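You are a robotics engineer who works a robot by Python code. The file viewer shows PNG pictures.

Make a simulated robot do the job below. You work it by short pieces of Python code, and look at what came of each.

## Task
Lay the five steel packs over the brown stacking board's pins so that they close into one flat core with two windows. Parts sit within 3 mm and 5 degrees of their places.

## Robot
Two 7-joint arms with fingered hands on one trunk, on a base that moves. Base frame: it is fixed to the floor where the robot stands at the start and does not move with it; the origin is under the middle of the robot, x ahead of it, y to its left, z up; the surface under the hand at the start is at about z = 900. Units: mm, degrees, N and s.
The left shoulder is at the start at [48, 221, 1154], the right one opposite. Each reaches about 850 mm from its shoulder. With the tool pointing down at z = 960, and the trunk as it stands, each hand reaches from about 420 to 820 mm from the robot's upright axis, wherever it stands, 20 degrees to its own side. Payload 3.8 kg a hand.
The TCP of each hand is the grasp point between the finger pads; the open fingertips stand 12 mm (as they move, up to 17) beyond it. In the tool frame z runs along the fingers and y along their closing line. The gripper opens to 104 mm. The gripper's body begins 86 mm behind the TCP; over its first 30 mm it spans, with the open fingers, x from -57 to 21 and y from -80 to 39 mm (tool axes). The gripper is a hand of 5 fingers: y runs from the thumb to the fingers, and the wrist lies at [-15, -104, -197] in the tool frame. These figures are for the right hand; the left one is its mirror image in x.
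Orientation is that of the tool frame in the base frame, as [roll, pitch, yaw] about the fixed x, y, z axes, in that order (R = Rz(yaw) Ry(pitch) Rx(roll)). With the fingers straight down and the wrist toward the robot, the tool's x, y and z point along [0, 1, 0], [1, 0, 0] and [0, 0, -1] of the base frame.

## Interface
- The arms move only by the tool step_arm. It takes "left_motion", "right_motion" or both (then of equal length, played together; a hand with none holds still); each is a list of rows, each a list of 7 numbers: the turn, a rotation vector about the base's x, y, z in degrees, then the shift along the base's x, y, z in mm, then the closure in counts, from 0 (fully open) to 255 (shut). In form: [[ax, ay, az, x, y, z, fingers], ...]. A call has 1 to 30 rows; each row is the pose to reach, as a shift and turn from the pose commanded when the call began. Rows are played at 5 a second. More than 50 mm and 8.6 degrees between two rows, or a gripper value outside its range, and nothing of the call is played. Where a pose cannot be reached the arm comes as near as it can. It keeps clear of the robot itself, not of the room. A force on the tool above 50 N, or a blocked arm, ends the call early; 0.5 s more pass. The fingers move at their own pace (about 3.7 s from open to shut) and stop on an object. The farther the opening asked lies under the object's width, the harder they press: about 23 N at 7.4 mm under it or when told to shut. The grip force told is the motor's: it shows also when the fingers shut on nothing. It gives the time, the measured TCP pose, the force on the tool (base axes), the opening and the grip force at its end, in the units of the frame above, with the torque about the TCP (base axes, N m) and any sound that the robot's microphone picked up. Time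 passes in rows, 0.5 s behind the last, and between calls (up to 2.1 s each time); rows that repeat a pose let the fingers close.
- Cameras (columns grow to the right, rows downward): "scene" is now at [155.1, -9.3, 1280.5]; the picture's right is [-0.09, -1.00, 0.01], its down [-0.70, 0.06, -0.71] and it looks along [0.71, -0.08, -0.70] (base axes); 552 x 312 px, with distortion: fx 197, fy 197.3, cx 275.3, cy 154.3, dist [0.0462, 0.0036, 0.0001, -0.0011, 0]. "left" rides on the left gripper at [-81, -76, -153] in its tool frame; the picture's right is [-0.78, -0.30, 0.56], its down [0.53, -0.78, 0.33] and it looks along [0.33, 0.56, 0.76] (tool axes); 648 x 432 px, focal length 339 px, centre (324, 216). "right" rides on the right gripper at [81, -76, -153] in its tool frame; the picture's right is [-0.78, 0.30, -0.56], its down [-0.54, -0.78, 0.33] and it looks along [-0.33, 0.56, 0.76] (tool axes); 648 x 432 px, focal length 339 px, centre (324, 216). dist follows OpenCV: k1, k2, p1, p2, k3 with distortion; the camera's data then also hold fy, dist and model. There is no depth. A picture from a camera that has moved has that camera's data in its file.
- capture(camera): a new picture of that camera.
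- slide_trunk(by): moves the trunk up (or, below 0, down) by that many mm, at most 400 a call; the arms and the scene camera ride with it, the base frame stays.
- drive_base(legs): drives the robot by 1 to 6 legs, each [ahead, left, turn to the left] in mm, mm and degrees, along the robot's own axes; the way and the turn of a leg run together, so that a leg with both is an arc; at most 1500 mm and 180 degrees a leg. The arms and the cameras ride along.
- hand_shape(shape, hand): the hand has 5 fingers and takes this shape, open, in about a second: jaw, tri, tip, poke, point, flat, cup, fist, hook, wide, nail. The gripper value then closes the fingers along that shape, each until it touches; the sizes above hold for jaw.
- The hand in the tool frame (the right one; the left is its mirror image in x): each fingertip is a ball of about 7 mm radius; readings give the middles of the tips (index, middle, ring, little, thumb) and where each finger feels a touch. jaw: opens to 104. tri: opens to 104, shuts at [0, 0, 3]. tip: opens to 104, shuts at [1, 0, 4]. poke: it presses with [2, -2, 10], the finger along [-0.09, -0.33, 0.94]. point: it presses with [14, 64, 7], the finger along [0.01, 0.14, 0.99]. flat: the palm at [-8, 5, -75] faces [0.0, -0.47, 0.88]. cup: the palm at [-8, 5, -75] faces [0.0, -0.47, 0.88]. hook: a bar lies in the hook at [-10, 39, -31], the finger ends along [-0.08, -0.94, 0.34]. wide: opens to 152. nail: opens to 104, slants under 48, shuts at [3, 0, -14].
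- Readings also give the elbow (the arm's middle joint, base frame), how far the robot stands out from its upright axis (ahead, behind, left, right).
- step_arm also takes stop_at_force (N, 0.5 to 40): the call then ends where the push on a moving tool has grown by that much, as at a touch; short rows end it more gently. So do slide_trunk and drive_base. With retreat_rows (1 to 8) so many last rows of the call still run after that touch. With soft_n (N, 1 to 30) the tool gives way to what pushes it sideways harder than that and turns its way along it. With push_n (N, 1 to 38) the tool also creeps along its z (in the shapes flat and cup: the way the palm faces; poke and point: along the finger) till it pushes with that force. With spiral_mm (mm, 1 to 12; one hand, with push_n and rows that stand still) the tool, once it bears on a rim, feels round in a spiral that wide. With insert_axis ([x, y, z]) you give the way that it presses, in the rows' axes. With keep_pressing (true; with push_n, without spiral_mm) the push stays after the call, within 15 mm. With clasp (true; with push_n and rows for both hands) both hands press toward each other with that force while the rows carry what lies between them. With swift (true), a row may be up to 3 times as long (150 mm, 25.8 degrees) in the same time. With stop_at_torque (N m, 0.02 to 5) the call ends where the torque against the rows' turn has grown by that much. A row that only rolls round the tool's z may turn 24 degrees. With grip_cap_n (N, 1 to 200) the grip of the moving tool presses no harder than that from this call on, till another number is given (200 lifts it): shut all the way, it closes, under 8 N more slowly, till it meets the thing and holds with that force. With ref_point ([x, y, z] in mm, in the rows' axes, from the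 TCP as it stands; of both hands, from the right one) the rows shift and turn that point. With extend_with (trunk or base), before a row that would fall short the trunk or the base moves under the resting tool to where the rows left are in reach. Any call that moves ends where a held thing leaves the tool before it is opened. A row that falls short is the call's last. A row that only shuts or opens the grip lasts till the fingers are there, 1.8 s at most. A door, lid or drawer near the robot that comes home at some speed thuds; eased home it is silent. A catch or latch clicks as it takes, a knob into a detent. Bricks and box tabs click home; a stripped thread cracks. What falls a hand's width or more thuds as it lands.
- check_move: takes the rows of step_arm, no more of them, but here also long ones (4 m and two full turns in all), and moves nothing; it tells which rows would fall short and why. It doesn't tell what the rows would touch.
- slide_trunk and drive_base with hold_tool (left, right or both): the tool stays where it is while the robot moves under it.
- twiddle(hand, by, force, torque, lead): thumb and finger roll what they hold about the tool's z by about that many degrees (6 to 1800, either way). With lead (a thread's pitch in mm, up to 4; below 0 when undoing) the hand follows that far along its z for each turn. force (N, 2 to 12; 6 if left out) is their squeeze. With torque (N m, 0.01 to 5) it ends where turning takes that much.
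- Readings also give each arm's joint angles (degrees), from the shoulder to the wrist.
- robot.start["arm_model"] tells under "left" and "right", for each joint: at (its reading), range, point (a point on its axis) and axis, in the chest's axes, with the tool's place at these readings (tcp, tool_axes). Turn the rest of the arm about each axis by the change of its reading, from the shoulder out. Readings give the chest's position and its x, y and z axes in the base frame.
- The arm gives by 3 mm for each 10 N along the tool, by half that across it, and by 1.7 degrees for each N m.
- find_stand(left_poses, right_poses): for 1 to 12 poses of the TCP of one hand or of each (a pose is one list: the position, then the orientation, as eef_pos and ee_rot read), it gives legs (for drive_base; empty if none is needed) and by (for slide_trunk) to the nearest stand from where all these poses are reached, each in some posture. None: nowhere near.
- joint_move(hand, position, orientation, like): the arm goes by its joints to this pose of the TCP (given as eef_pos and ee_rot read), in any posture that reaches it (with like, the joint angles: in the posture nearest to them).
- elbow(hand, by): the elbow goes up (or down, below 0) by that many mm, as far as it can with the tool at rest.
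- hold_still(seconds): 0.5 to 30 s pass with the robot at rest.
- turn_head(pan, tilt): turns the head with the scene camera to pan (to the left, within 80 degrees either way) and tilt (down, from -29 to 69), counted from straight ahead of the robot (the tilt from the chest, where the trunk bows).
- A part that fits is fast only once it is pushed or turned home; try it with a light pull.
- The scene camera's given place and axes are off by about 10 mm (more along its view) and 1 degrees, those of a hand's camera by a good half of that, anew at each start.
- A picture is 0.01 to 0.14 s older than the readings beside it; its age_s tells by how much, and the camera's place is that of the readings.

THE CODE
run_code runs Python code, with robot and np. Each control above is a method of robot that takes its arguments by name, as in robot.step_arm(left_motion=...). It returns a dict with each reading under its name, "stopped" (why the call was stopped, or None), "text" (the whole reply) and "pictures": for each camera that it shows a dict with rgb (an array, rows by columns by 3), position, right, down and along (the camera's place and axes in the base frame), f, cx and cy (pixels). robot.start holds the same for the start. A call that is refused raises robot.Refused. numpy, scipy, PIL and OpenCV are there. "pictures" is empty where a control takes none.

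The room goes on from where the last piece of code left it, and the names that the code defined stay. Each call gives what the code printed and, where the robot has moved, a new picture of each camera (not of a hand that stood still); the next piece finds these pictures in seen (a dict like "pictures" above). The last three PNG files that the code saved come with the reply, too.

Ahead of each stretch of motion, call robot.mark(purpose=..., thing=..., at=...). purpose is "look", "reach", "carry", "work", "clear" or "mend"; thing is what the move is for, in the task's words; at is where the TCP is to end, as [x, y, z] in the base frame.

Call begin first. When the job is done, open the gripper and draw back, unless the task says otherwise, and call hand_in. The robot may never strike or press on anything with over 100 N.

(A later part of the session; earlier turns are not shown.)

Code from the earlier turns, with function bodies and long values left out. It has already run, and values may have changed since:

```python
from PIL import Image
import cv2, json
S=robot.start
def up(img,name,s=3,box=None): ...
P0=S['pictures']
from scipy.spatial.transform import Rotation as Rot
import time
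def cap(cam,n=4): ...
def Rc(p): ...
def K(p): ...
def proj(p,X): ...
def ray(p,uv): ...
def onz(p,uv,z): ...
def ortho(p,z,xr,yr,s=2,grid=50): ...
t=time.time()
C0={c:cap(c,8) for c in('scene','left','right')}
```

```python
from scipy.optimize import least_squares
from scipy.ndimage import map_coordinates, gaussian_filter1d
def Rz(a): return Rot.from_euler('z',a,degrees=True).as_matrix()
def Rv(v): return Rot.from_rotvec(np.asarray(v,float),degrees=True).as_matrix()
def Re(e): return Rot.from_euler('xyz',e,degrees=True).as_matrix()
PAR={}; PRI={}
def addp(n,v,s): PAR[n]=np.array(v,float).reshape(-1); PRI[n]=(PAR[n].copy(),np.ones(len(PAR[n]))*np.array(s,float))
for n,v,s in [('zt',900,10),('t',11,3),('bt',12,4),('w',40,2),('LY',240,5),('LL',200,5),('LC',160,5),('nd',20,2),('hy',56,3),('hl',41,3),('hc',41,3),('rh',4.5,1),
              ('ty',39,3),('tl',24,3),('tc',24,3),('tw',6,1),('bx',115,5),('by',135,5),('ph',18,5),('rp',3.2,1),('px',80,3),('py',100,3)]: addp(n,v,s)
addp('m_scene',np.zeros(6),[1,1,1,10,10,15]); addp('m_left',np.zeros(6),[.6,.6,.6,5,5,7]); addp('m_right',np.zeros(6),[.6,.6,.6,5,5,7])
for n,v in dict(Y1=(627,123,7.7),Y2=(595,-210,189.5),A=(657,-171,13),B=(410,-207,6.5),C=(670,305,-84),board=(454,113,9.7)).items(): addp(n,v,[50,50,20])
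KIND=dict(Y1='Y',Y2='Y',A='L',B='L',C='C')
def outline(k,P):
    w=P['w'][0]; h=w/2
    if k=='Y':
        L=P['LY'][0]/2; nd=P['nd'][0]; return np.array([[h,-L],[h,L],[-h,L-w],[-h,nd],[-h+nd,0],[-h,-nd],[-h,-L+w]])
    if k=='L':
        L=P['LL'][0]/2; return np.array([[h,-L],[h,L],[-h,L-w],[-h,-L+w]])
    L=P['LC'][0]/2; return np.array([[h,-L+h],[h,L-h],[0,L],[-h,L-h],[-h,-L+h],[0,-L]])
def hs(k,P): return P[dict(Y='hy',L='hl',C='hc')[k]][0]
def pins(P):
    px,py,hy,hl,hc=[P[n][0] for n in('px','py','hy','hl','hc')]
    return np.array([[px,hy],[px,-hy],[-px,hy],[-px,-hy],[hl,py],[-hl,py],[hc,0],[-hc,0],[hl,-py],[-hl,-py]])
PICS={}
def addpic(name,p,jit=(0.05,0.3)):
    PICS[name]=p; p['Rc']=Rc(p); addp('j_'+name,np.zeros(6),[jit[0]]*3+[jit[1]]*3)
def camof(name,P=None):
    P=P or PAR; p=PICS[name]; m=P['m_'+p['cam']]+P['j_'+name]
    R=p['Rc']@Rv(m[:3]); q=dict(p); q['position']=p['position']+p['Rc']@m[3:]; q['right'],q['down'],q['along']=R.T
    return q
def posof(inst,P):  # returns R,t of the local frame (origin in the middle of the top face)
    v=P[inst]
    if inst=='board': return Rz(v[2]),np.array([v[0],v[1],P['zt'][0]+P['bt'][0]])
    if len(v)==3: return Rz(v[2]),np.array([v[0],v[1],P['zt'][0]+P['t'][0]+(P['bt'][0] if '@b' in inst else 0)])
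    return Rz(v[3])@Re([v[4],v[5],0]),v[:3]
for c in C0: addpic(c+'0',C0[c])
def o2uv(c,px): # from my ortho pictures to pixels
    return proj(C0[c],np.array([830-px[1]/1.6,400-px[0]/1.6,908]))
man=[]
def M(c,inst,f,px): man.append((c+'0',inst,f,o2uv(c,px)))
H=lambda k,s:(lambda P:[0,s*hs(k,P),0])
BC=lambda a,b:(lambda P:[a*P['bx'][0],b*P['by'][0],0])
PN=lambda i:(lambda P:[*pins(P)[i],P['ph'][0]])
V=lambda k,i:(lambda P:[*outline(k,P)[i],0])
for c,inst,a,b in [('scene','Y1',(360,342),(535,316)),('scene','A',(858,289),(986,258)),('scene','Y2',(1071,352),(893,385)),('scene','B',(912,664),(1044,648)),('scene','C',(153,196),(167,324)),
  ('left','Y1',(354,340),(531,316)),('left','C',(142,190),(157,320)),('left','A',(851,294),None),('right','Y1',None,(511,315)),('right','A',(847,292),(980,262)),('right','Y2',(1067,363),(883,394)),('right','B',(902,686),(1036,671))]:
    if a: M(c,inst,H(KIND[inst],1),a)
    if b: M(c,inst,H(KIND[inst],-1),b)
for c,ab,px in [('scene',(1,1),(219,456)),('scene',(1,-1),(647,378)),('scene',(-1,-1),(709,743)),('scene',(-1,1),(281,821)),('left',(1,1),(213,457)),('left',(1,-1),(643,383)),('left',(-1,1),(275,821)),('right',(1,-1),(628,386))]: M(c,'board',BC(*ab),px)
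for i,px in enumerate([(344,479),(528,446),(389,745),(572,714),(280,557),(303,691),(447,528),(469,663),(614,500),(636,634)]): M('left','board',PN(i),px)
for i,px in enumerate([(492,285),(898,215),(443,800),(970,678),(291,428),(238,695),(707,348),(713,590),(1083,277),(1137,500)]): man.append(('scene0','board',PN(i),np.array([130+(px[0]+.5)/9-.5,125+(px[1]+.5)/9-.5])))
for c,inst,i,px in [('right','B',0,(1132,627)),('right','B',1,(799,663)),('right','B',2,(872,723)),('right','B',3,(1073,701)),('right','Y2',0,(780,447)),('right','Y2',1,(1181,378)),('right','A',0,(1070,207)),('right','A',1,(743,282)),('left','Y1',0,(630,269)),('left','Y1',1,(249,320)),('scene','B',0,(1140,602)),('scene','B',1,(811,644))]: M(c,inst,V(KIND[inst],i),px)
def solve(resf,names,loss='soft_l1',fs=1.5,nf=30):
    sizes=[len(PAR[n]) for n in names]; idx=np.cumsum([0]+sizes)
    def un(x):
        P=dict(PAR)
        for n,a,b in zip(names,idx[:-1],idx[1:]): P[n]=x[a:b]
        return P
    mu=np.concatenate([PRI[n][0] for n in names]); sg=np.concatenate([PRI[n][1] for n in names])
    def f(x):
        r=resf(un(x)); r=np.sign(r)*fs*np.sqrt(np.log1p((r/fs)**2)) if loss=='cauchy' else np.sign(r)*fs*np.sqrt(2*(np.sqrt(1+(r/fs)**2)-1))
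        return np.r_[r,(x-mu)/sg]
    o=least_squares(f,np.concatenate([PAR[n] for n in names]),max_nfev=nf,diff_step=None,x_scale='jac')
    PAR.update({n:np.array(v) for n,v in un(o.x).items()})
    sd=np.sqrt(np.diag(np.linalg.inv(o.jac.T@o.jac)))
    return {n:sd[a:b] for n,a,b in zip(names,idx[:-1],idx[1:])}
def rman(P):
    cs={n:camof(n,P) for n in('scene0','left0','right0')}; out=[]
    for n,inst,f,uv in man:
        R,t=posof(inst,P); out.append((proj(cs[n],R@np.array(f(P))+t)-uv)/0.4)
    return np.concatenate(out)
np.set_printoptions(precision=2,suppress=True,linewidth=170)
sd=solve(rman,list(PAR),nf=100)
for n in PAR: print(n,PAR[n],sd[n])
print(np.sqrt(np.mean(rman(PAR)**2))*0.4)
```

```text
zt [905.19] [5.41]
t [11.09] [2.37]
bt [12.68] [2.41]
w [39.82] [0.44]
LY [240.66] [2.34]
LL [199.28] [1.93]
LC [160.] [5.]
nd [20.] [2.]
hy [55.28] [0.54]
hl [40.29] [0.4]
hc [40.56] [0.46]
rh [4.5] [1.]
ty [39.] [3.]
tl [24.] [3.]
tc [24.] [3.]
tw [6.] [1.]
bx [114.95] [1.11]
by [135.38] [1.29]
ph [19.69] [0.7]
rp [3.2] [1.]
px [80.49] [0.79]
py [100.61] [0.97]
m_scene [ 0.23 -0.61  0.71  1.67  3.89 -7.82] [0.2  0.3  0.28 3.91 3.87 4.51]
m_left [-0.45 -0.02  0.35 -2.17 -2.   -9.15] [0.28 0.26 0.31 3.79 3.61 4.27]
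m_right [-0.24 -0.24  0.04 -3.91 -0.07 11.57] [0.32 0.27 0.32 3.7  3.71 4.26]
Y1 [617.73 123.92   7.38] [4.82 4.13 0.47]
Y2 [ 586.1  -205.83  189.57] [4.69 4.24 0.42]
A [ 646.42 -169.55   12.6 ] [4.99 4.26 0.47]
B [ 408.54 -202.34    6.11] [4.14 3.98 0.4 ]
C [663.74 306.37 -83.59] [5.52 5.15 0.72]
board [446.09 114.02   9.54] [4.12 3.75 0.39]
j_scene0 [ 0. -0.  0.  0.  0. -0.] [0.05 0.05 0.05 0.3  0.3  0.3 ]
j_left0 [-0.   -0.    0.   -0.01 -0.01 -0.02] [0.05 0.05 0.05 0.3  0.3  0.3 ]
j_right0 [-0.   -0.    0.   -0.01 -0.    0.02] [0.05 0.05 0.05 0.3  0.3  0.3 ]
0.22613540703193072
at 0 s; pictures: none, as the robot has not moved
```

```python
# edge samples in an object's own frame: points, outward normals, type
def seg(a,b,n,nrm,m=0.08):
    s=np.linspace(m,1-m,n)[:,None]; a=np.array(a,float); b=np.array(b,float)
    return a+(b-a)*s, np.tile(nrm,(n,1)), np.tile((b-a)/np.linalg.norm(b-a),(n,1))
def circ(c,r,n,sg):
    a=np.arange(n)*2*np.pi/n; d=np.c_[np.cos(a),np.sin(a),0*a]
    return np.array(c)+r*d, sg*d, np.c_[-np.sin(a),np.cos(a),0*a]
NS=dict(Y=[40,12,10,6,6,10,12],L=[34,12,20,12],C=[20,7,7,20,7,7])
def samples(k,P):
    L=[];T=[]
    def add(x,t): L.append(x); T.extend([t]*len(x[0]))
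    if k=='board':
        bx,by=P['bx'][0],P['by'][0]; c=[[bx,-by,0],[bx,by,0],[-bx,by,0],[-bx,-by,0]]; N=[[1,0,0],[0,1,0],[-1,0,0],[0,-1,0]]
        for i in range(4): add(seg(c[i],c[(i+1)%4],24,N[i],0.03),'board')
        for q in pins(P): add(circ([*q,P['ph'][0]],P['rp'][0],12,1),'pin')
    else:
        o=outline(k,P); n=len(o); h=P['w'][0]/2
        for i in range(n):
            a,b=o[i],o[(i+1)%n]; d=(b-a)/np.linalg.norm(b-a)
            add(seg([*a,0],[*b,0],NS[k][i],[d[1],-d[0],0],0.1 if NS[k][i]<15 else 0.04),'top')
        tt=P[dict(Y='ty',L='tl',C='tc')[k]][0]; tw=P['tw'][0]
        for s in(1,-1):
            add(circ([0,s*hs(k,P),0],P['rh'][0],16,-1),'hole')
            for e in(1,-1):
                add(seg([-h,s*tt+e*tw,0],[h,s*tt+e*tw,0],7,[0,e,0],0.12),'tape')
                add(seg([e*h,s*tt-tw,-P['t'][0]],[e*h,s*tt+tw,-P['t'][0]],3,[e*1e-3,0,-1],0.3),'tapeb')
    return [np.concatenate([x[i] for x in L]) for i in range(3)]+[np.array(T)]
def kind(inst): return 'board' if inst=='board' else KIND[inst.split('@')[0]]
CH=dict(top=[.5,0,.5],hole=[.33,.33,.33],pin=[.2,.4,.4],tape=[.6,.6,-.4],tapeb=[.7,.3,-.4],board=[1,-1,0])
OBS={}
def measure(name,inst,rng=2.5,thr=3.0,skip=(),only=None):
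    p=PICS[name]; c=camof(name); k=kind(inst); X,N,Tn,T=samples(k,PAR); R,t=posof(inst,PAR)
    W=X@R.T+t; uv=proj(c,W); tg=proj(c,W+0.2*Tn@R.T)-uv; nn=proj(c,W+0.2*N@R.T)-uv
    n2=np.c_[tg[:,1],-tg[:,0]]; n2/=np.linalg.norm(n2,axis=1)[:,None]+1e-12; n2*=np.sign((n2*nn).sum(1))[:,None]
    Hh,Ww=p['rgb'].shape[:2]; s=np.arange(-rng-2,rng+2.01,0.125); I=[];U=[];NN=[]
    if 'spl' not in p:
        from scipy.ndimage import spline_filter
        p['spl']=[spline_filter(p.get('f32',p['rgb']).astype(float)[...,j]) for j in range(3)]
    tt=PAR[dict(Y='ty',L='tl',C='tc').get(k,'ty')][0]
    mk=p.get('mask'); mk2=p.get('mask_'+('held' if '@h' in inst else 'rest'))
    for i in range(len(X)):
        u,v=uv[i]
        if T[i] in skip or not(5<u<Ww-6 and 5<v<Hh-6): continue
        if only is not None and not only(X[i],T[i]): continue
        if mk is not None and mk[int(v),int(u)]: continue
        if mk2 is not None and mk2[int(v),int(u)]: continue
        if T[i]=='top' and abs(abs(X[i,1])-tt)<9 : continue
        if T[i]=='tapeb':
            e=np.sign(N[i,0]); top=proj(c,W[i]+R[:,2]*PAR['t'][0])
            if (c['position']-W[i])@(R[:,0]*e)<0 or abs((top-uv[i])@n2[i])<3.5: continue
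        q=uv[i]+s[:,None]*n2[i]
        col=np.stack([map_coordinates(p['spl'][j],[q[:,1],q[:,0]],order=3,prefilter=False,mode='nearest') for j in range(3)],-1)
        g=-gaussian_filter1d(col@np.array(CH[T[i]]),4,order=1)*8
        ok=np.abs(s)<=rng; j=np.argmax(np.where(ok,g,-1e9))
        if g[j]<thr or abs(s[j])>rng-0.1: continue
        d=0.5*(g[j-1]-g[j+1])/(g[j-1]-2*g[j]+g[j+1]); I.append(i); U.append(uv[i]+(s[j]+d*0.125)*n2[i]); NN.append(n2[i])
    if len(I)>3:
        I=np.array(I); sg=np.array([dict(top=.6,hole=.45,pin=.55,tape=.5,tapeb=.7,board=1.0)[x] for x in T[I]])
        OBS[(name,inst)]=(I,np.array(U),np.array(NN),sg,T[I])
    else: OBS.pop((name,inst),None)
    return len(I)
addp('bias',np.zeros(5),0.25); BI=dict(top=0,hole=1,pin=2,tape=3,tapeb=3,board=4)
def redge(P,keys=None,raw=False):
    out=[];cs={};sm={}
    for (n,inst) in (keys or OBS):
        I,U,NN,sg,T=OBS[(n,inst)]
        if n not in cs: cs[n]=camof(n,P)
        k=kind(inst)
        if k not in sm: sm[k]=samp_c(k,P)
        R,t=posof(inst,P); r=((proj(cs[n],sm[k][I]@R.T+t)-U)*NN).sum(1)+P['bias'][TI(k)[I]]
        out.append(r if raw else r/sg)
    return np.concatenate(out)
DIMS=['t','w','LY','LL','LC','nd','hy','hl','hc','rh','ty','tl','tc','tw','bx','by','ph','rp','px','py']
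_sc={};_ti={}
def samp_c(k,P):
    key=(k,)+tuple(P[n][0] for n in DIMS)
    if key not in _sc:
        if len(_sc)>3000:_sc.clear()
        _sc[key]=samples(k,P)[0]
    return _sc[key]
def TI(k):
    if k not in _ti:_ti[k]=np.array([BI[x] for x in samples(k,PAR)[3]])
    return _ti[k]
def setmask(name,polys,key='mask'):
    m=np.zeros(PICS[name]['rgb'].shape[:2],np.uint8)
    for q in polys: cv2.fillPoly(m,[np.array(q,np.int32)],1)
    PICS[name][key]=m
def overlay(name,insts,fn,s=2.4,box=None):
    p=PICS[name]; c=camof(name); box=box or (0,0,p['rgb'].shape[1],p['rgb'].shape[0])
    im=cv2.resize(p['rgb'][box[1]:box[3],box[0]:box[2]],None,fx=s,fy=s,interpolation=cv2.INTER_CUBIC)
    f=lambda q:tuple(int(x) for x in np.round(((np.clip(q,-2000,2000)-box[:2]+.5)*s-.5)*16))
    for inst in insts:
        X,N,Tn,T=samples(kind(inst),PAR); R,t=posof(inst,PAR)
        for q in proj(c,X@R.T+t): cv2.circle(im,f(q),14,(255,40,40),-1,cv2.LINE_AA,4)
        if (name,inst) in OBS:
            for q in OBS[(name,inst)][1]: cv2.circle(im,f(q),12,(0,255,255),-1,cv2.LINE_AA,4)
    Image.fromarray(im).save(fn)
setmask('left0',[[(0,150),(318,175),(318,212),(300,260),(385,370),(385,431),(0,431)]])
ALL=['Y1','Y2','A','B','C','board']
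t0=time.time()
for it in range(2):
    for n in PICS:
        for i in ALL: measure(n,i,2.0 if it==0 else 1.2)
    sd=solve(redge,list(PAR),'cauchy',1.0,15)
print(time.time()-t0)
for n in PAR: print(n,PAR[n],sd[n])
for k in OBS: print(k,len(OBS[k][0]),np.median(np.abs(redge(PAR,[k],True))).round(2))
overlay('scene0',ALL,'s.png',5,(120,100,400,260));overlay('left0',ALL,'l.png',3,(290,0,648,432));overlay('right0',ALL,'r.png',3,(0,0,360,432))
```

```text
2.970797538757324
zt [906.29] [5.05]
t [11.55] [0.55]
bt [13.55] [0.74]
w [40.52] [0.38]
LY [240.45] [2.12]
LL [200.25] [1.78]
LC [161.86] [1.61]
nd [20.17] [0.31]
hy [55.12] [0.49]
hl [40.13] [0.36]
hc [40.19] [0.38]
rh [4.02] [0.09]
ty [38.07] [0.34]
tl [23.08] [0.21]
tc [23.11] [0.29]
tw [6.05] [0.11]
bx [114.83] [1.03]
by [134.45] [1.2]
ph [19.39] [0.53]
rp [2.87] [0.13]
px [80.1] [0.71]
py [100.21] [0.89]
m_scene [ 0.16 -0.42  0.64  0.9   1.64 -7.2 ] [0.11 0.28 0.27 3.71 3.56 4.42]
m_left [-0.09  0.08  0.21 -1.63  0.42 -8.79] [0.24 0.18 0.29 3.66 3.51 4.18]
m_right [-0.35 -0.39 -0.06 -2.32 -0.9  12.94] [0.25 0.19 0.29 3.58 3.55 4.19]
Y1 [616.85 122.23   7.45] [4.54 3.96 0.39]
Y2 [ 585.97 -206.27  189.45] [4.49 4.1  0.38]
A [ 645.77 -170.22   12.42] [4.71 4.13 0.39]
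B [ 409.3  -202.94    6.38] [4.01 3.83 0.38]
C [662.72 303.89 -83.3 ] [5.14 4.82 0.43]
board [445.9  112.93   9.51] [3.97 3.61 0.38]
j_scene0 [ 0. -0.  0.  0.  0. -0.] [0.05 0.05 0.05 0.3  0.3  0.3 ]
j_left0 [-0.    0.    0.   -0.01  0.   -0.02] [0.05 0.05 0.05 0.3  0.3  0.3 ]
j_right0 [-0.   -0.   -0.   -0.01 -0.    0.02] [0.05 0.05 0.05 0.3  0.3  0.3 ]
bias [-0.01  0.03 -0.06  0.05  0.1 ] [0.05 0.05 0.1  0.06 0.17]
('scene0', 'Y1') 144 0.1
('scene0', 'Y2') 142 0.09
('scene0', 'A') 122 0.09
('scene0', 'B') 124 0.08
('scene0', 'C') 116 0.12
('scene0', 'board') 195 0.19
('left0', 'Y1') 150 0.12
('left0', 'Y2') 15 0.09
('left0', 'A') 67 0.09
('left0', 'C') 94 0.15
('left0', 'board') 196 0.11
('right0', 'Y1') 51 0.13
('right0', 'Y2') 147 0.09
('right0', 'A') 130 0.09
('right0', 'B') 124 0.11
('right0', 'board') 13 0.2
at 0 s; pictures: s.png, l.png, r.png
```

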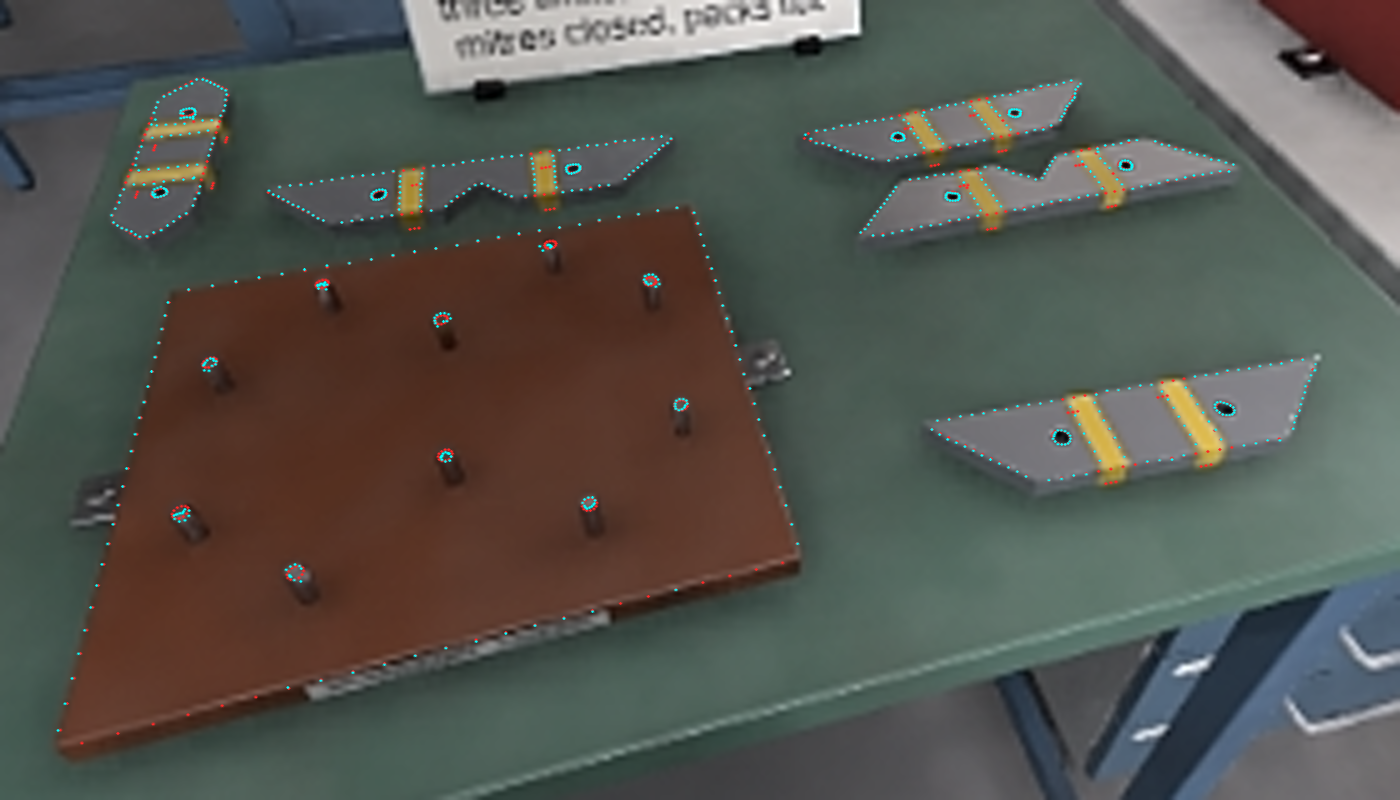

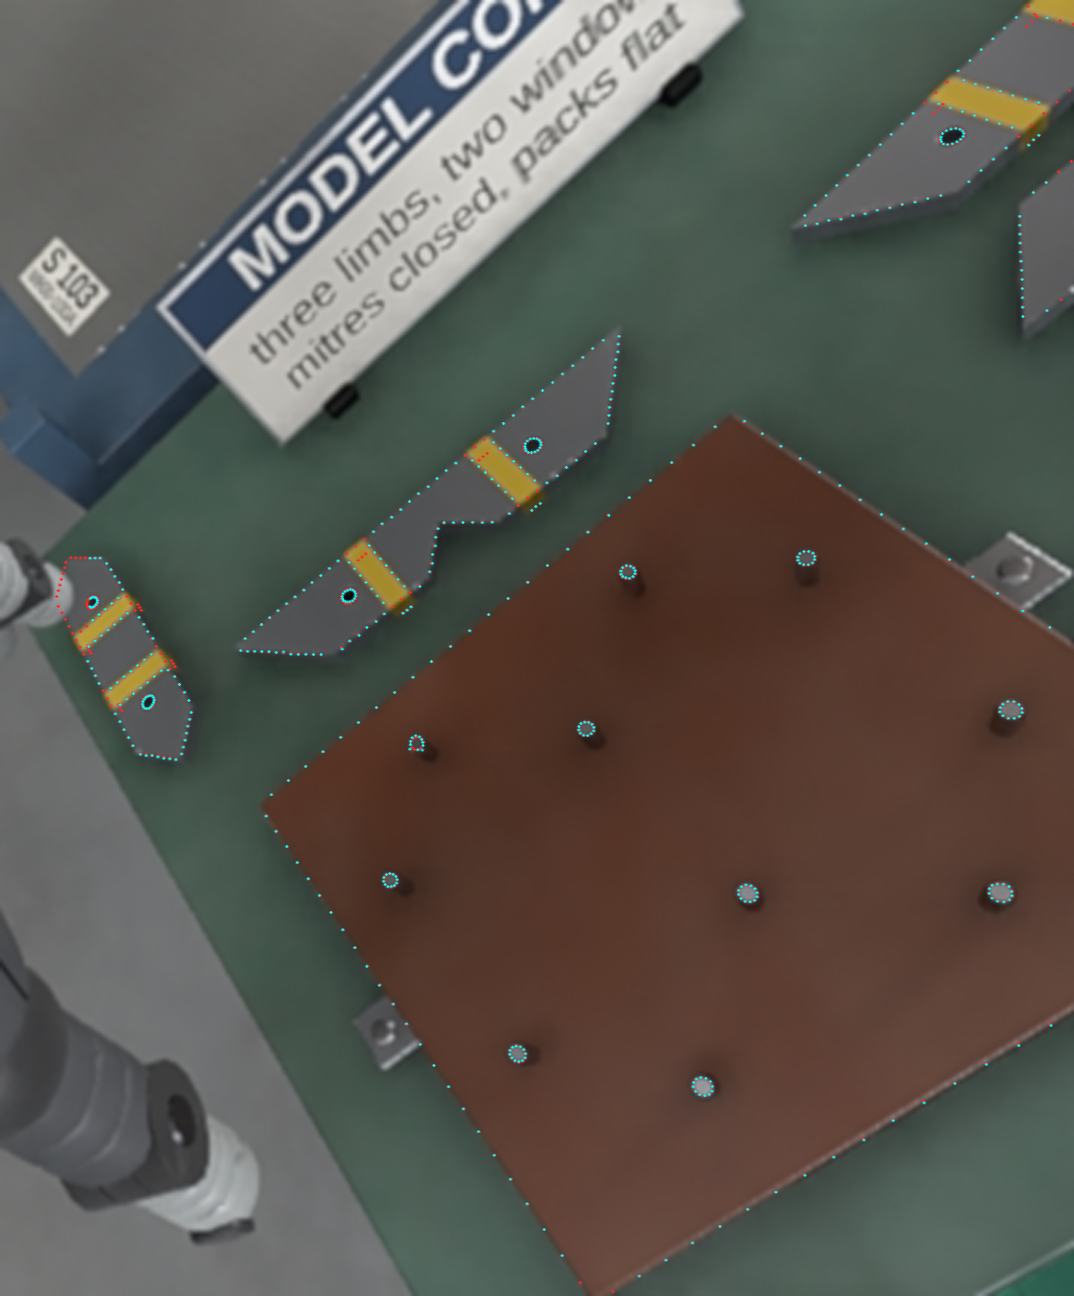

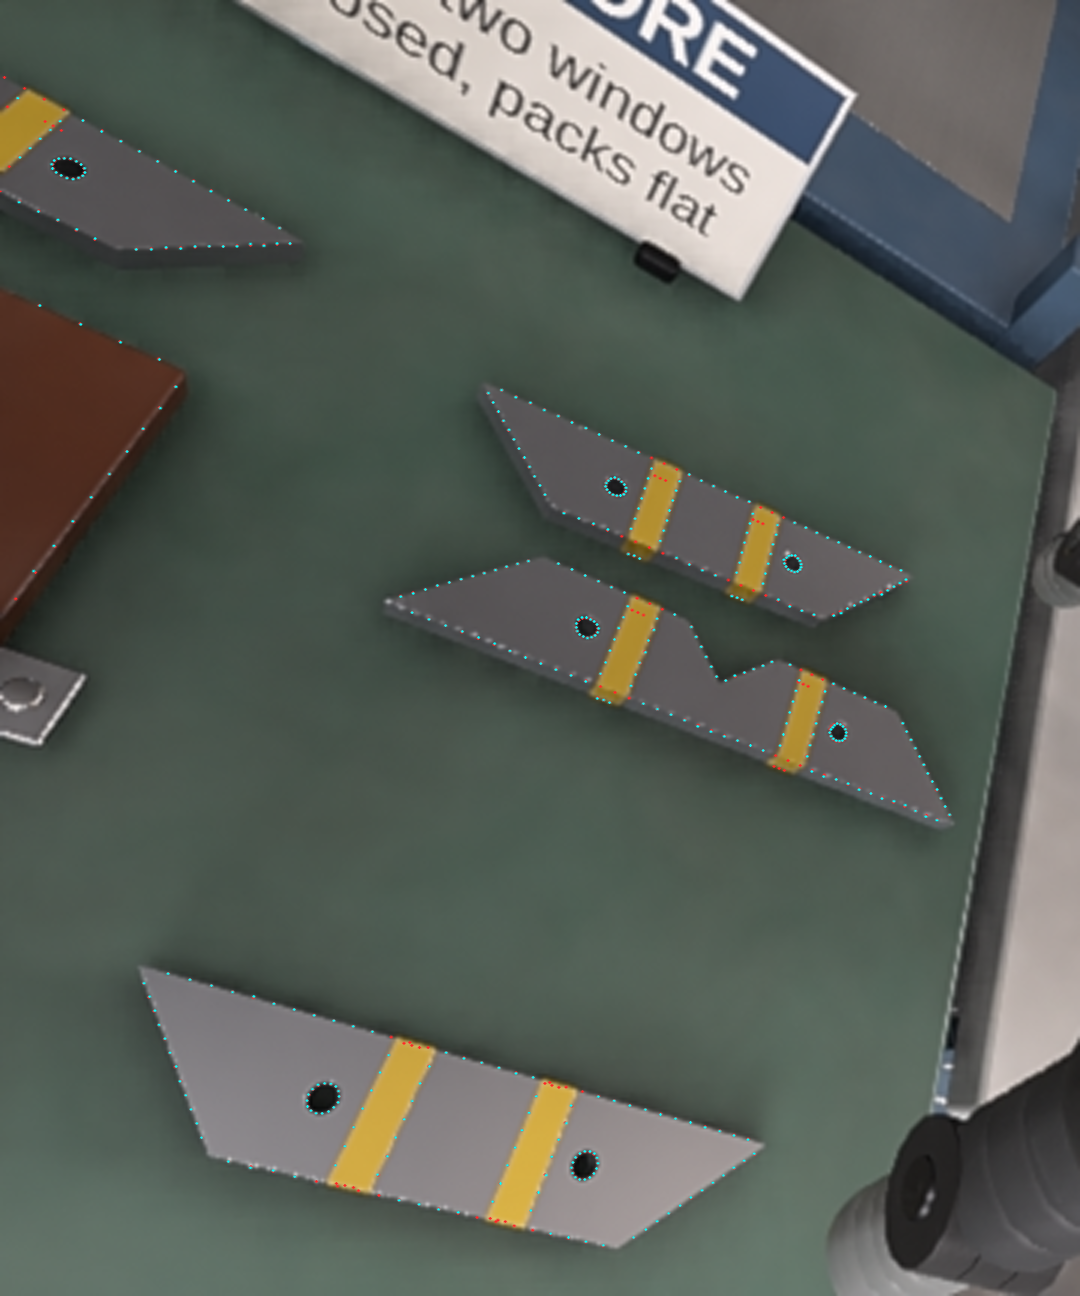

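```python
def tgt(name,P=None):
    P=P or PAR; b=P['board']; px,py=P['px'][0],P['py'][0]
    l=dict(far=(px,0,0),near=(-px,0,180),left=(0,py,90),right=(0,-py,-90),mid=(0,0,-90))[name]
    q=Rz(b[2])@[l[0],l[1],0]; return np.array([b[0]+q[0],b[1]+q[1],b[2]+l[2]])
def pose(xy,z,h): return [float(xy[0]),float(xy[1]),float(z),180.,0.,float((90+h+180)%360-180)]
cands={'left':dict(Y1=pose(PAR['Y1'],923,7.5),far=pose(tgt('far'),937,9.5),C=pose(PAR['C'],923,-83.3),mid=pose(tgt('mid'),937,-80.5),A=pose(PAR['A'],923,12.4),B=pose(PAR['B'],923,6.4),right=pose(tgt('right'),937,-80.5),near=pose(tgt('near'),937,9.5),Y2=pose(PAR['Y2'],923,9.5)),
'right':dict(Y2=pose(PAR['Y2'],923,9.5),near=pose(tgt('near'),937,9.5),A=pose(PAR['A'],923,12.4),B=pose(PAR['B'],923,6.4),left=pose(tgt('left'),937,99.5),right=pose(tgt('right'),937,-80.5),B180=pose(PAR['B'],923,186.4),right180=pose(tgt('right'),937,99.5))}
for h in cands:
    for n,q in cands[h].items():
        r=robot.find_stand(**{h+'_poses':[q]}); print(h,n,np.round(q),r['text'])
```

```text
left Y1 [617. 122. 923. 180.   0.  98.] legs: []
by: 0.0
left far [525. 126. 937. 180.   0. 100.] legs: []
by: 0.0
left C [663. 304. 923. 180.   0.   7.] legs: [[150.0, -75.0, 0.0], [0.0, 0.0, -15.0]]
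by: 0.0
left mid [446. 113. 937. 180.   0.  10.] legs: []
by: 0.0
left A [ 646. -170.  923.  180.    0.  102.] legs: [[150.0, -75.0, 0.0]]
by: 0.0
left B [ 409. -203.  923.  180.    0.   96.] legs: []
by: 0.0
left right [462.  14. 937. 180.   0.  10.] legs: []
by: 0.0
left near [367. 100. 937. 180.   0. 100.] legs: []
by: 100.0
left Y2 [ 586. -206.  923.  180.    0.  100.] legs: [[75.0, -75.0, 0.0]]
by: -100.0
right Y2 [ 586. -206.  923.  180.    0.  100.] legs: []
by: 0.0
right near [367. 100. 937. 180.   0. 100.] legs: []
by: 0.0
right A [ 646. -170.  923.  180.    0.  102.] legs: []
by: 0.0
right B [ 409. -203.  923.  180.    0.   96.] legs: []
by: 0.0
right left [ 429.  212.  937.  180.    0. -170.] legs: [[75.0, 0.0, 0.0]]
by: 0.0
right right [462.  14. 937. 180.   0.  10.] legs: []
by: -100.0
right B180 [ 409. -203.  923.  180.    0.  -84.] legs: []
by: 0.0
right right180 [ 462.   14.  937.  180.    0. -170.] legs: []
by: 0.0
at 0 s; pictures: scene
```

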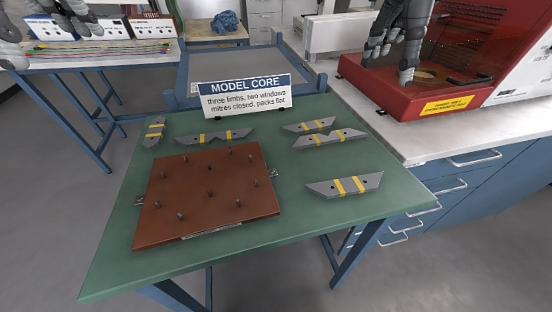

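```python
L=cands['left'];R_=cands['right']
print(robot.find_stand(left_poses=[L[k] for k in('Y1','far','C','mid','B','right')],right_poses=[R_[k] for k in('Y2','near','A','left')])['text'])
print(robot.find_stand(left_poses=[L[k] for k in('Y1','far','C','mid')],right_poses=[R_[k] for k in('Y2','near','A','left','B','right')])['text'])
print(robot.find_stand(left_poses=[L[k] for k in('Y1','far','C','mid')],right_poses=[R_[k] for k in('Y2','near','A','left','B180','right180')])['text'])
AM=S['arm_model']
def fk(h,q,pts=False):
    m=AM[h]; R=np.eye(3); t=np.zeros(3); PT=[];AX=[]
    for i in range(7):
        a=np.array(m['axis'][i]); a=a/np.linalg.norm(a); p=np.array(m['point'][i]); PT.append(R@p+t); AX.append(R@a)
        Ri=cv2.Rodrigues(a*np.radians(q[i]-m['at'][i]))[0]; t=t+R@(p-Ri@p); R=R@Ri
    o=(R@np.array(m['tcp'])+t, R@np.array(m['tool_axes']).T)
    return o+(np.array(PT),np.array(AX)) if pts else o
CP=np.array(S['chest position']); CR=np.array(S['chest axes']).T
def ik(h,ps,q0,cp=CP,cr=CR,it=60,cen=0.05):
    p=cr.T@(np.array(ps[:3])-cp); Rt=cr.T@Re(ps[3:]); q=np.array(q0,float); rg=np.array(AM[h]['range']); mid=rg.mean(1); hw=(rg[:,1]-rg[:,0])/2
    for k in range(it):
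        x,R,PT,AX=fk(h,q,True); e=np.r_[(p-x)/300,cv2.Rodrigues(Rt@R.T)[0].ravel()]
        J=np.r_[np.cross(AX,x-PT).T/300,AX.T]; Ji=J.T@np.linalg.inv(J@J.T+1e-3*np.eye(6))
        u=(q-mid)/hw; dq=Ji@e+(np.eye(7)-Ji@J)@(-u**7*cen*4 if k<it-8 else 0*u)
        dq*=min(1,0.3/(np.abs(dq).max()+1e-9)); q=np.clip(q+np.degrees(dq),rg[:,0],rg[:,1])
    x,R,PT,AX=fk(h,q,True)
    return q,np.linalg.norm(p-x)+np.degrees(np.linalg.norm(cv2.Rodrigues(Rt@R.T)[0])),np.min(hw-np.abs(q-mid)),cr@PT[3]+cp
def follow(h,seq,cp=CP,cr=CR,q=None,cur=None,show=True):
    q=S[h+'_joint angles'] if q is None else q
    if cur is None:
        x,R=fk(h,q); x=cr@x+cp; R=cr@R; cur=np.r_[x,np.degrees(np.arctan2(R[1,1],R[0,1]))]
    worst=99
    for n,g in seq:
        g=np.array(g,float); me=0
        for s in np.linspace(0,1,7)[1:]:
            w=cur+(g-cur)*s; q,e,m,el=ik(h,pose(w,w[2],w[3]),q,cp,cr,it=16 if s<1 else 40); me=max(me,e)
        cur=g; worst=min(worst,m-me)
        if show: print(h,n,q.round(),'err %.1f path %.1f margin %.0f'%(e,me,m),el.round())
    return worst
G=lambda n,h:(n,[*PAR[n][:2],923,h]); T_=lambda n,h:(n,[*tgt(n)[:2],937,h])
for d in [(0,0,0),(45,20,0),(45,20,60)]:
    print(d)
    follow('left',[G('Y1',7.5),T_('far',9.5),G('C',-83.3),T_('mid',-80.5),G('B',6.4),T_('right',-80.5)],CP+d)
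    follow('right',[G('A',12.4),T_('left',99.5),G('Y2',9.5),T_('near',9.5),G('B',6.4),T_('right',-80.5),G('B',6.4),G('B',186.4),T_('right',99.5)],CP+d)
```

```text
legs: [[75.0, 0.0, 0.0]]
by: 0.0
legs: [[75.0, 0.0, 0.0], [0.0, 0.0, -15.0]]
by: 100.0
legs: [[75.0, 0.0, 0.0]]
by: 0.0
(0, 0, 0)
left Y1 [ 91.  37. -86.  92.  51. -73.  67.] err 0.0 path 0.0 margin 42 [ 297.  374. 1125.]
left far [ 93.  47. -89. 115.  50. -82.  80.] err 0.0 path 0.0 margin 29 [ 267.  416. 1138.]
left C [ 91.  26. -69.  19. 107. -91. -91.] err 23.5 path 23.5 margin 17 [ 321.  326. 1133.]
left mid [ 74.  58. -66. 112.  99. -66. -32.] err 0.0 path 0.0 margin 32 [ 217.  454. 1093.]
left B [100. -13. -97.  86.  57. -93. 107.] err 0.0 path 0.0 margin 10 [ 326.  126. 1162.]
left right [ 90.  43. -85. 105.  98. -57. -22.] err 0.0 path 0.0 margin 39 [ 282.  396. 1127.]
right A [-58. 145.  49.  84.  88. -35.  42.] err 0.0 path 0.0 margin 2 [ 287. -371. 1238.]
right left [-66. 147.  75.  91. 120. -41. -30.] err 260.3 path 260.3 margin 0 [ 301. -357. 1220.]
right Y2 [-48. 135.  40. 102.  77. -35.  55.] err 0.0 path 169.5 margin 12 [ 244. -413. 1260.]
right near [-66. 147.  78. 126.  59. -85. 108.] err 169.2 path 169.2 margin 0 [ 300. -356. 1221.]
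right B [-26. 113.  23. 142.  54. -52.  77.] err 0.0 path 95.0 margin 2 [ 141. -485. 1245.]
right right [ -66.  147.   75.   94.   93. -110.  166.] err 223.2 path 223.2 margin 0 [ 301. -356. 1220.]
right B [-26. 113.  24. 142.  54. -52.  77.] err 0.0 path 159.9 margin 2 [ 141. -485. 1243.]
right B [ -58.  143.   52.   94.  132.  -96. -143.] err 0.0 path 0.0 margin 4 [ 281. -379. 1239.]
right right [-66. 147.  66.  94. 134. -49. -56.] err 23.2 path 23.2 margin 0 [ 301. -358. 1216.]
(45, 20, 0)
left Y1 [ 92.  39. -89. 102.  50. -77.  75.] err 0.0 path 0.0 margin 38 [ 337.  403. 1132.]
left far [ 97.  47. -93. 123.  51. -85.  88.] err 0.0 path 0.0 margin 21 [ 313.  435. 1151.]
left C [ 86.  39. -70.  44. 111. -86. -81.] err 0.0 path 0.0 margin 29 [ 336.  401. 1115.]
left mid [ 75.  61. -69. 123.  96. -62. -24.] err 0.0 path 0.0 margin 21 [ 250.  483. 1100.]
left B [103. -19. -98.  88.  61. -95. 113.] err 0.0 path 0.0 margin 4 [ 360.  120. 1173.]
left right [ 94.  43. -89. 114.  94. -53. -12.] err 0.0 path 0.0 margin 30 [ 325.  420. 1139.]
right A [-51. 138.  42.  97.  81. -34.  49.] err 0.0 path 0.0 margin 9 [ 302. -381. 1255.]
right left [-66. 147.  75.  99. 114. -40. -22.] err 213.3 path 213.3 margin 0 [ 346. -336. 1220.]
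right Y2 [-40. 128.  33. 112.  72. -36.  59.] err 0.0 path 116.1 margin 19 [ 253. -421. 1266.]
right near [-66. 147.  79. 134.  59. -89. 114.] err 149.2 path 149.2 margin 0 [ 345. -336. 1222.]
right B [-17.  81.  17. 144.  49. -70.  55.] err 56.7 path 78.2 margin 0 [ 103. -491. 1108.]
right right [ -66.  147.   76.  103.   94. -111.  172.] err 178.6 path 178.6 margin 0 [ 346. -336. 1220.]
right B [-17.  81.  17. 144.  49. -71.  55.] err 56.7 path 118.9 margin 0 [ 103. -491. 1107.]
right B [ -52.  136.   47.  106.  131.  -93. -141.] err 0.0 path 0.0 margin 11 [ 297. -389. 1251.]
right right [-60. 144.  61. 107. 135. -43. -53.] err 0.0 path 0.0 margin 3 [ 331. -353. 1237.]
(45, 20, 60)
left Y1 [ 83.  38. -88. 100.  42. -74.  76.] err 0.0 path 0.0 margin 41 [ 334.  399. 1154.]
left far [ 84.  47. -90. 122.  40. -84.  88.] err 0.0 path 0.0 margin 22 [ 309.  433. 1161.]
left C [ 80.  36. -68.  39. 109. -82. -86.] err 0.0 path 0.0 margin 33 [ 338.  389. 1149.]
left mid [ 66.  60. -69. 121.  89. -58. -27.] err 0.0 path 0.0 margin 23 [ 243.  480. 1133.]
left B [  83.  -17.  -96.   85.   41. -100.  108.] err 0.0 path 0.0 margin 6 [ 353.  125. 1142.]
left right [ 87.  43. -91. 113.  87. -49. -13.] err 0.0 path 0.0 margin 31 [ 323.  417. 1169.]
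right A [-57. 141.  39.  95.  72. -28.  59.] err 0.0 path 0.0 margin 6 [ 320. -370. 1295.]
right left [-66. 147.  69. 100. 111. -32. -23.] err 238.4 path 238.4 margin 0 [ 346. -337. 1277.]
right Y2 [-48. 132.  30. 110.  58. -30.  71.] err 0.0 path 146.7 margin 15 [ 278. -408. 1311.]
right near [-66. 147.  70. 134.  50. -86. 120.] err 182.6 path 182.6 margin 0 [ 346. -337. 1277.]
right B [-21. 106.   3. 144.  33. -51.  82.] err 30.4 path 110.7 margin 0 [ 157. -482. 1270.]
right right [ -66.  147.   70.  104.   91. -104.  172.] err 197.4 path 197.4 margin 0 [ 346. -337. 1277.]
right B [-21. 106.   3. 144.  33. -51.  82.] err 30.4 path 144.7 margin 0 [ 158. -482. 1272.]
right B [-55. 141.  39. 104. -49.  84.  35.] err 0.0 path 0.0 margin 6 [ 317. -369. 1304.]
right right [-61. 147.  52. 105. -41.  35. 119.] err 9.4 path 9.4 margin 0 [ 341. -341. 1289.]
at 0 s; pictures: scene
```

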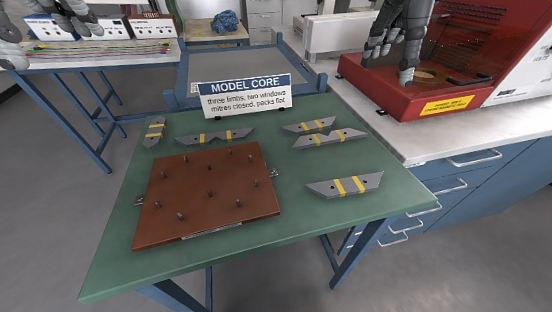

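```python
def rows_to(cur_p,cur_R,p,R,g):
    return [*Rot.from_matrix(R@cur_R.T).as_rotvec(degrees=True),*(np.array(p)-cur_p),g]
lp=np.array(S['left_eef_pos']); lR=Re(S['left_ee_rot'])
for k in('C','mid','B','right'):
    q=L[k]; print(k,robot.check_move(left_motion=[[float(x) for x in rows_to(lp,lR,q[:3],Re(q[3:]),0)]])['text'])
qn=[90,45,-85,110,80,-80,40]
for d in [(0,0,0),(40,20,0),(40,60,0)]:
    print(d)
    follow('right',[G('A',12.4),T_('left',99.5),G('Y2',9.5),T_('near',9.5),G('B',186.4),T_('right',99.5),G('B',6.4),T_('right',-80.5)],CP+d,q=qn)
cs=camof('scene0')
print('machine',onz(cs,[(400,122),(337,72),(403,163),(551,135)],905))
print('table',onz(cs,[(78,299),(438,200),(147,116),(330,92)],906))
print('floor',onz(cs,[(331,288),(208,311),(195,311),(275,311)],0))
up(C0['scene']['rgb'],'s.png',2.7)
```

```text
C left hand would fall short: row 1 (row 1: the arm is stretched; short by 21.0 mm and 4.0 degrees; the last pose is in reach with the trunk moved by -100.0 mm; with extend_with the robot looks for a place from which the rows are in reach)
left fingertips at the last pose, as now bent (base frame): [[664.0, 246.0, 921.0], [681.0, 247.0, 920.0], [698.0, 248.0, 924.0], [712.0, 252.0, 943.0], [656.0, 363.0, 922.0]]
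mid every row is in reach
left fingertips at the last pose, as now bent (base frame): [[450.0, 55.0, 935.0], [467.0, 57.0, 934.0], [484.0, 59.0, 938.0], [498.0, 64.0, 957.0], [436.0, 171.0, 936.0]]
B every row is in reach
left fingertips at the last pose, as now bent (base frame): [[468.0, -202.0, 921.0], [467.0, -185.0, 920.0], [466.0, -168.0, 924.0], [461.0, -154.0, 943.0], [351.0, -209.0, 922.0]]
right every row is in reach
left fingertips at the last pose, as now bent (base frame): [[466.0, -44.0, 935.0], [483.0, -42.0, 934.0], [500.0, -40.0, 938.0], [514.0, -35.0, 957.0], [453.0, 72.0, 936.0]]
(0, 0, 0)
right A [ 86.  43. -79.  84.  62. -60.  33.] err 0.0 path 0.0 margin 55 [ 279. -398. 1112.]
right left [ 85.  -0. -78.  74.  92. -65. -30.] err 0.0 path 0.0 margin 23 [ 335. -190. 1097.]
right Y2 [ 82.  56. -76. 102.  59. -63.  40.] err 0.0 path 0.0 margin 42 [ 231. -447. 1111.]
right near [105.  11. -98. 120.  56. -88. 102.] err 0.0 path 0.0 margin 24 [ 339. -249. 1185.]
right B [ 107.   43. -108.   94.  121. -106. -136.] err 0.0 path 0.0 margin 9 [ 279. -401. 1184.]
right right [ 88.  33. -82.  94. 107. -66. -44.] err 0.0 path 0.0 margin 49 [ 306. -356. 1116.]
right B [ 82.  80. -81. 142.  51. -68.  62.] err 0.0 path 0.0 margin 2 [ 126. -504. 1136.]
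right right [ 122.   -5. -120.   81.  106.  -99.  156.] err 0.0 path 0.0 margin 16 [ 317. -169. 1259.]
(40, 20, 0)
right A [ 85.  52. -79.  96.  61. -61.  36.] err 0.0 path 0.0 margin 48 [ 289. -412. 1114.]
right left [ 84.   6. -79.  88.  90. -64. -22.] err 0.0 path 0.0 margin 29 [ 375. -204. 1092.]
right Y2 [ 80.  64. -75. 111.  59. -63.  42.] err 0.0 path 0.0 margin 33 [ 235. -452. 1114.]
right near [ 109.   12. -100.  129.   58.  -89.  110.] err 0.0 path 0.0 margin 15 [ 375. -235. 1205.]
right B [ 108.   52. -108.  105.  120. -105. -133.] err 0.0 path 0.0 margin 10 [ 290. -413. 1182.]
right right [ 89.  41. -83. 106. 107. -63. -40.] err 0.0 path 0.0 margin 38 [ 327. -370. 1121.]
right B [ 80.  92. -81. 144.  51. -64.  61.] err 49.7 path 49.7 margin 0 [ 110. -494. 1152.]
right right [ 128.   -3. -122.   94.  111.  -94.  162.] err 0.0 path 34.7 margin 10 [ 346. -164. 1289.]
(40, 60, 0)
right A [ 84.  56. -78.  95.  65. -58.  31.] err 0.0 path 0.0 margin 49 [ 272. -388. 1117.]
right left [ 84.  14. -78.  95.  90. -65. -22.] err 0.0 path 0.0 margin 37 [ 372. -202. 1089.]
right Y2 [ 78.  69. -72. 110.  63. -60.  35.] err 0.0 path 0.0 margin 34 [ 214. -424. 1118.]
right near [ 107.   21. -100.  136.   56.  -90.  107.] err 0.0 path 0.0 margin 8 [ 369. -240. 1193.]
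right B [ 110.   57. -110.  105.  118. -107. -138.] err 0.0 path 0.0 margin 8 [ 269. -391. 1182.]
right right [ 89.  47. -83. 108. 110. -64. -45.] err 0.0 path 0.0 margin 36 [ 306. -356. 1124.]
right B [ 79. 100. -81. 144.  55. -57.  53.] err 34.5 path 34.5 margin 0 [  69. -454. 1165.]
right right [ 129.    5. -123.  101.  108.  -93.  162.] err 0.0 path 40.8 margin 10 [ 346. -161. 1294.]
machine [[ 645.67 -463.86  905.  ]
 [1060.43 -390.54  905.  ]
 [ 471.66 -373.51  905.  ]
 [ 537.91 -823.31  905.  ]]
table [[ 252.81  279.46  906.  ]
 [ 359.8  -384.16  906.  ]
 [ 758.71  362.09  906.  ]
 [ 870.1  -300.43  906.  ]]
floor [[ 396.5  -337.4     0.  ]
 [ 365.98  310.83    0.  ]
 [ 373.69  375.5     0.  ]
 [ 329.71  -25.51    0.  ]]
at 0 s; pictures: scene, s.png
```

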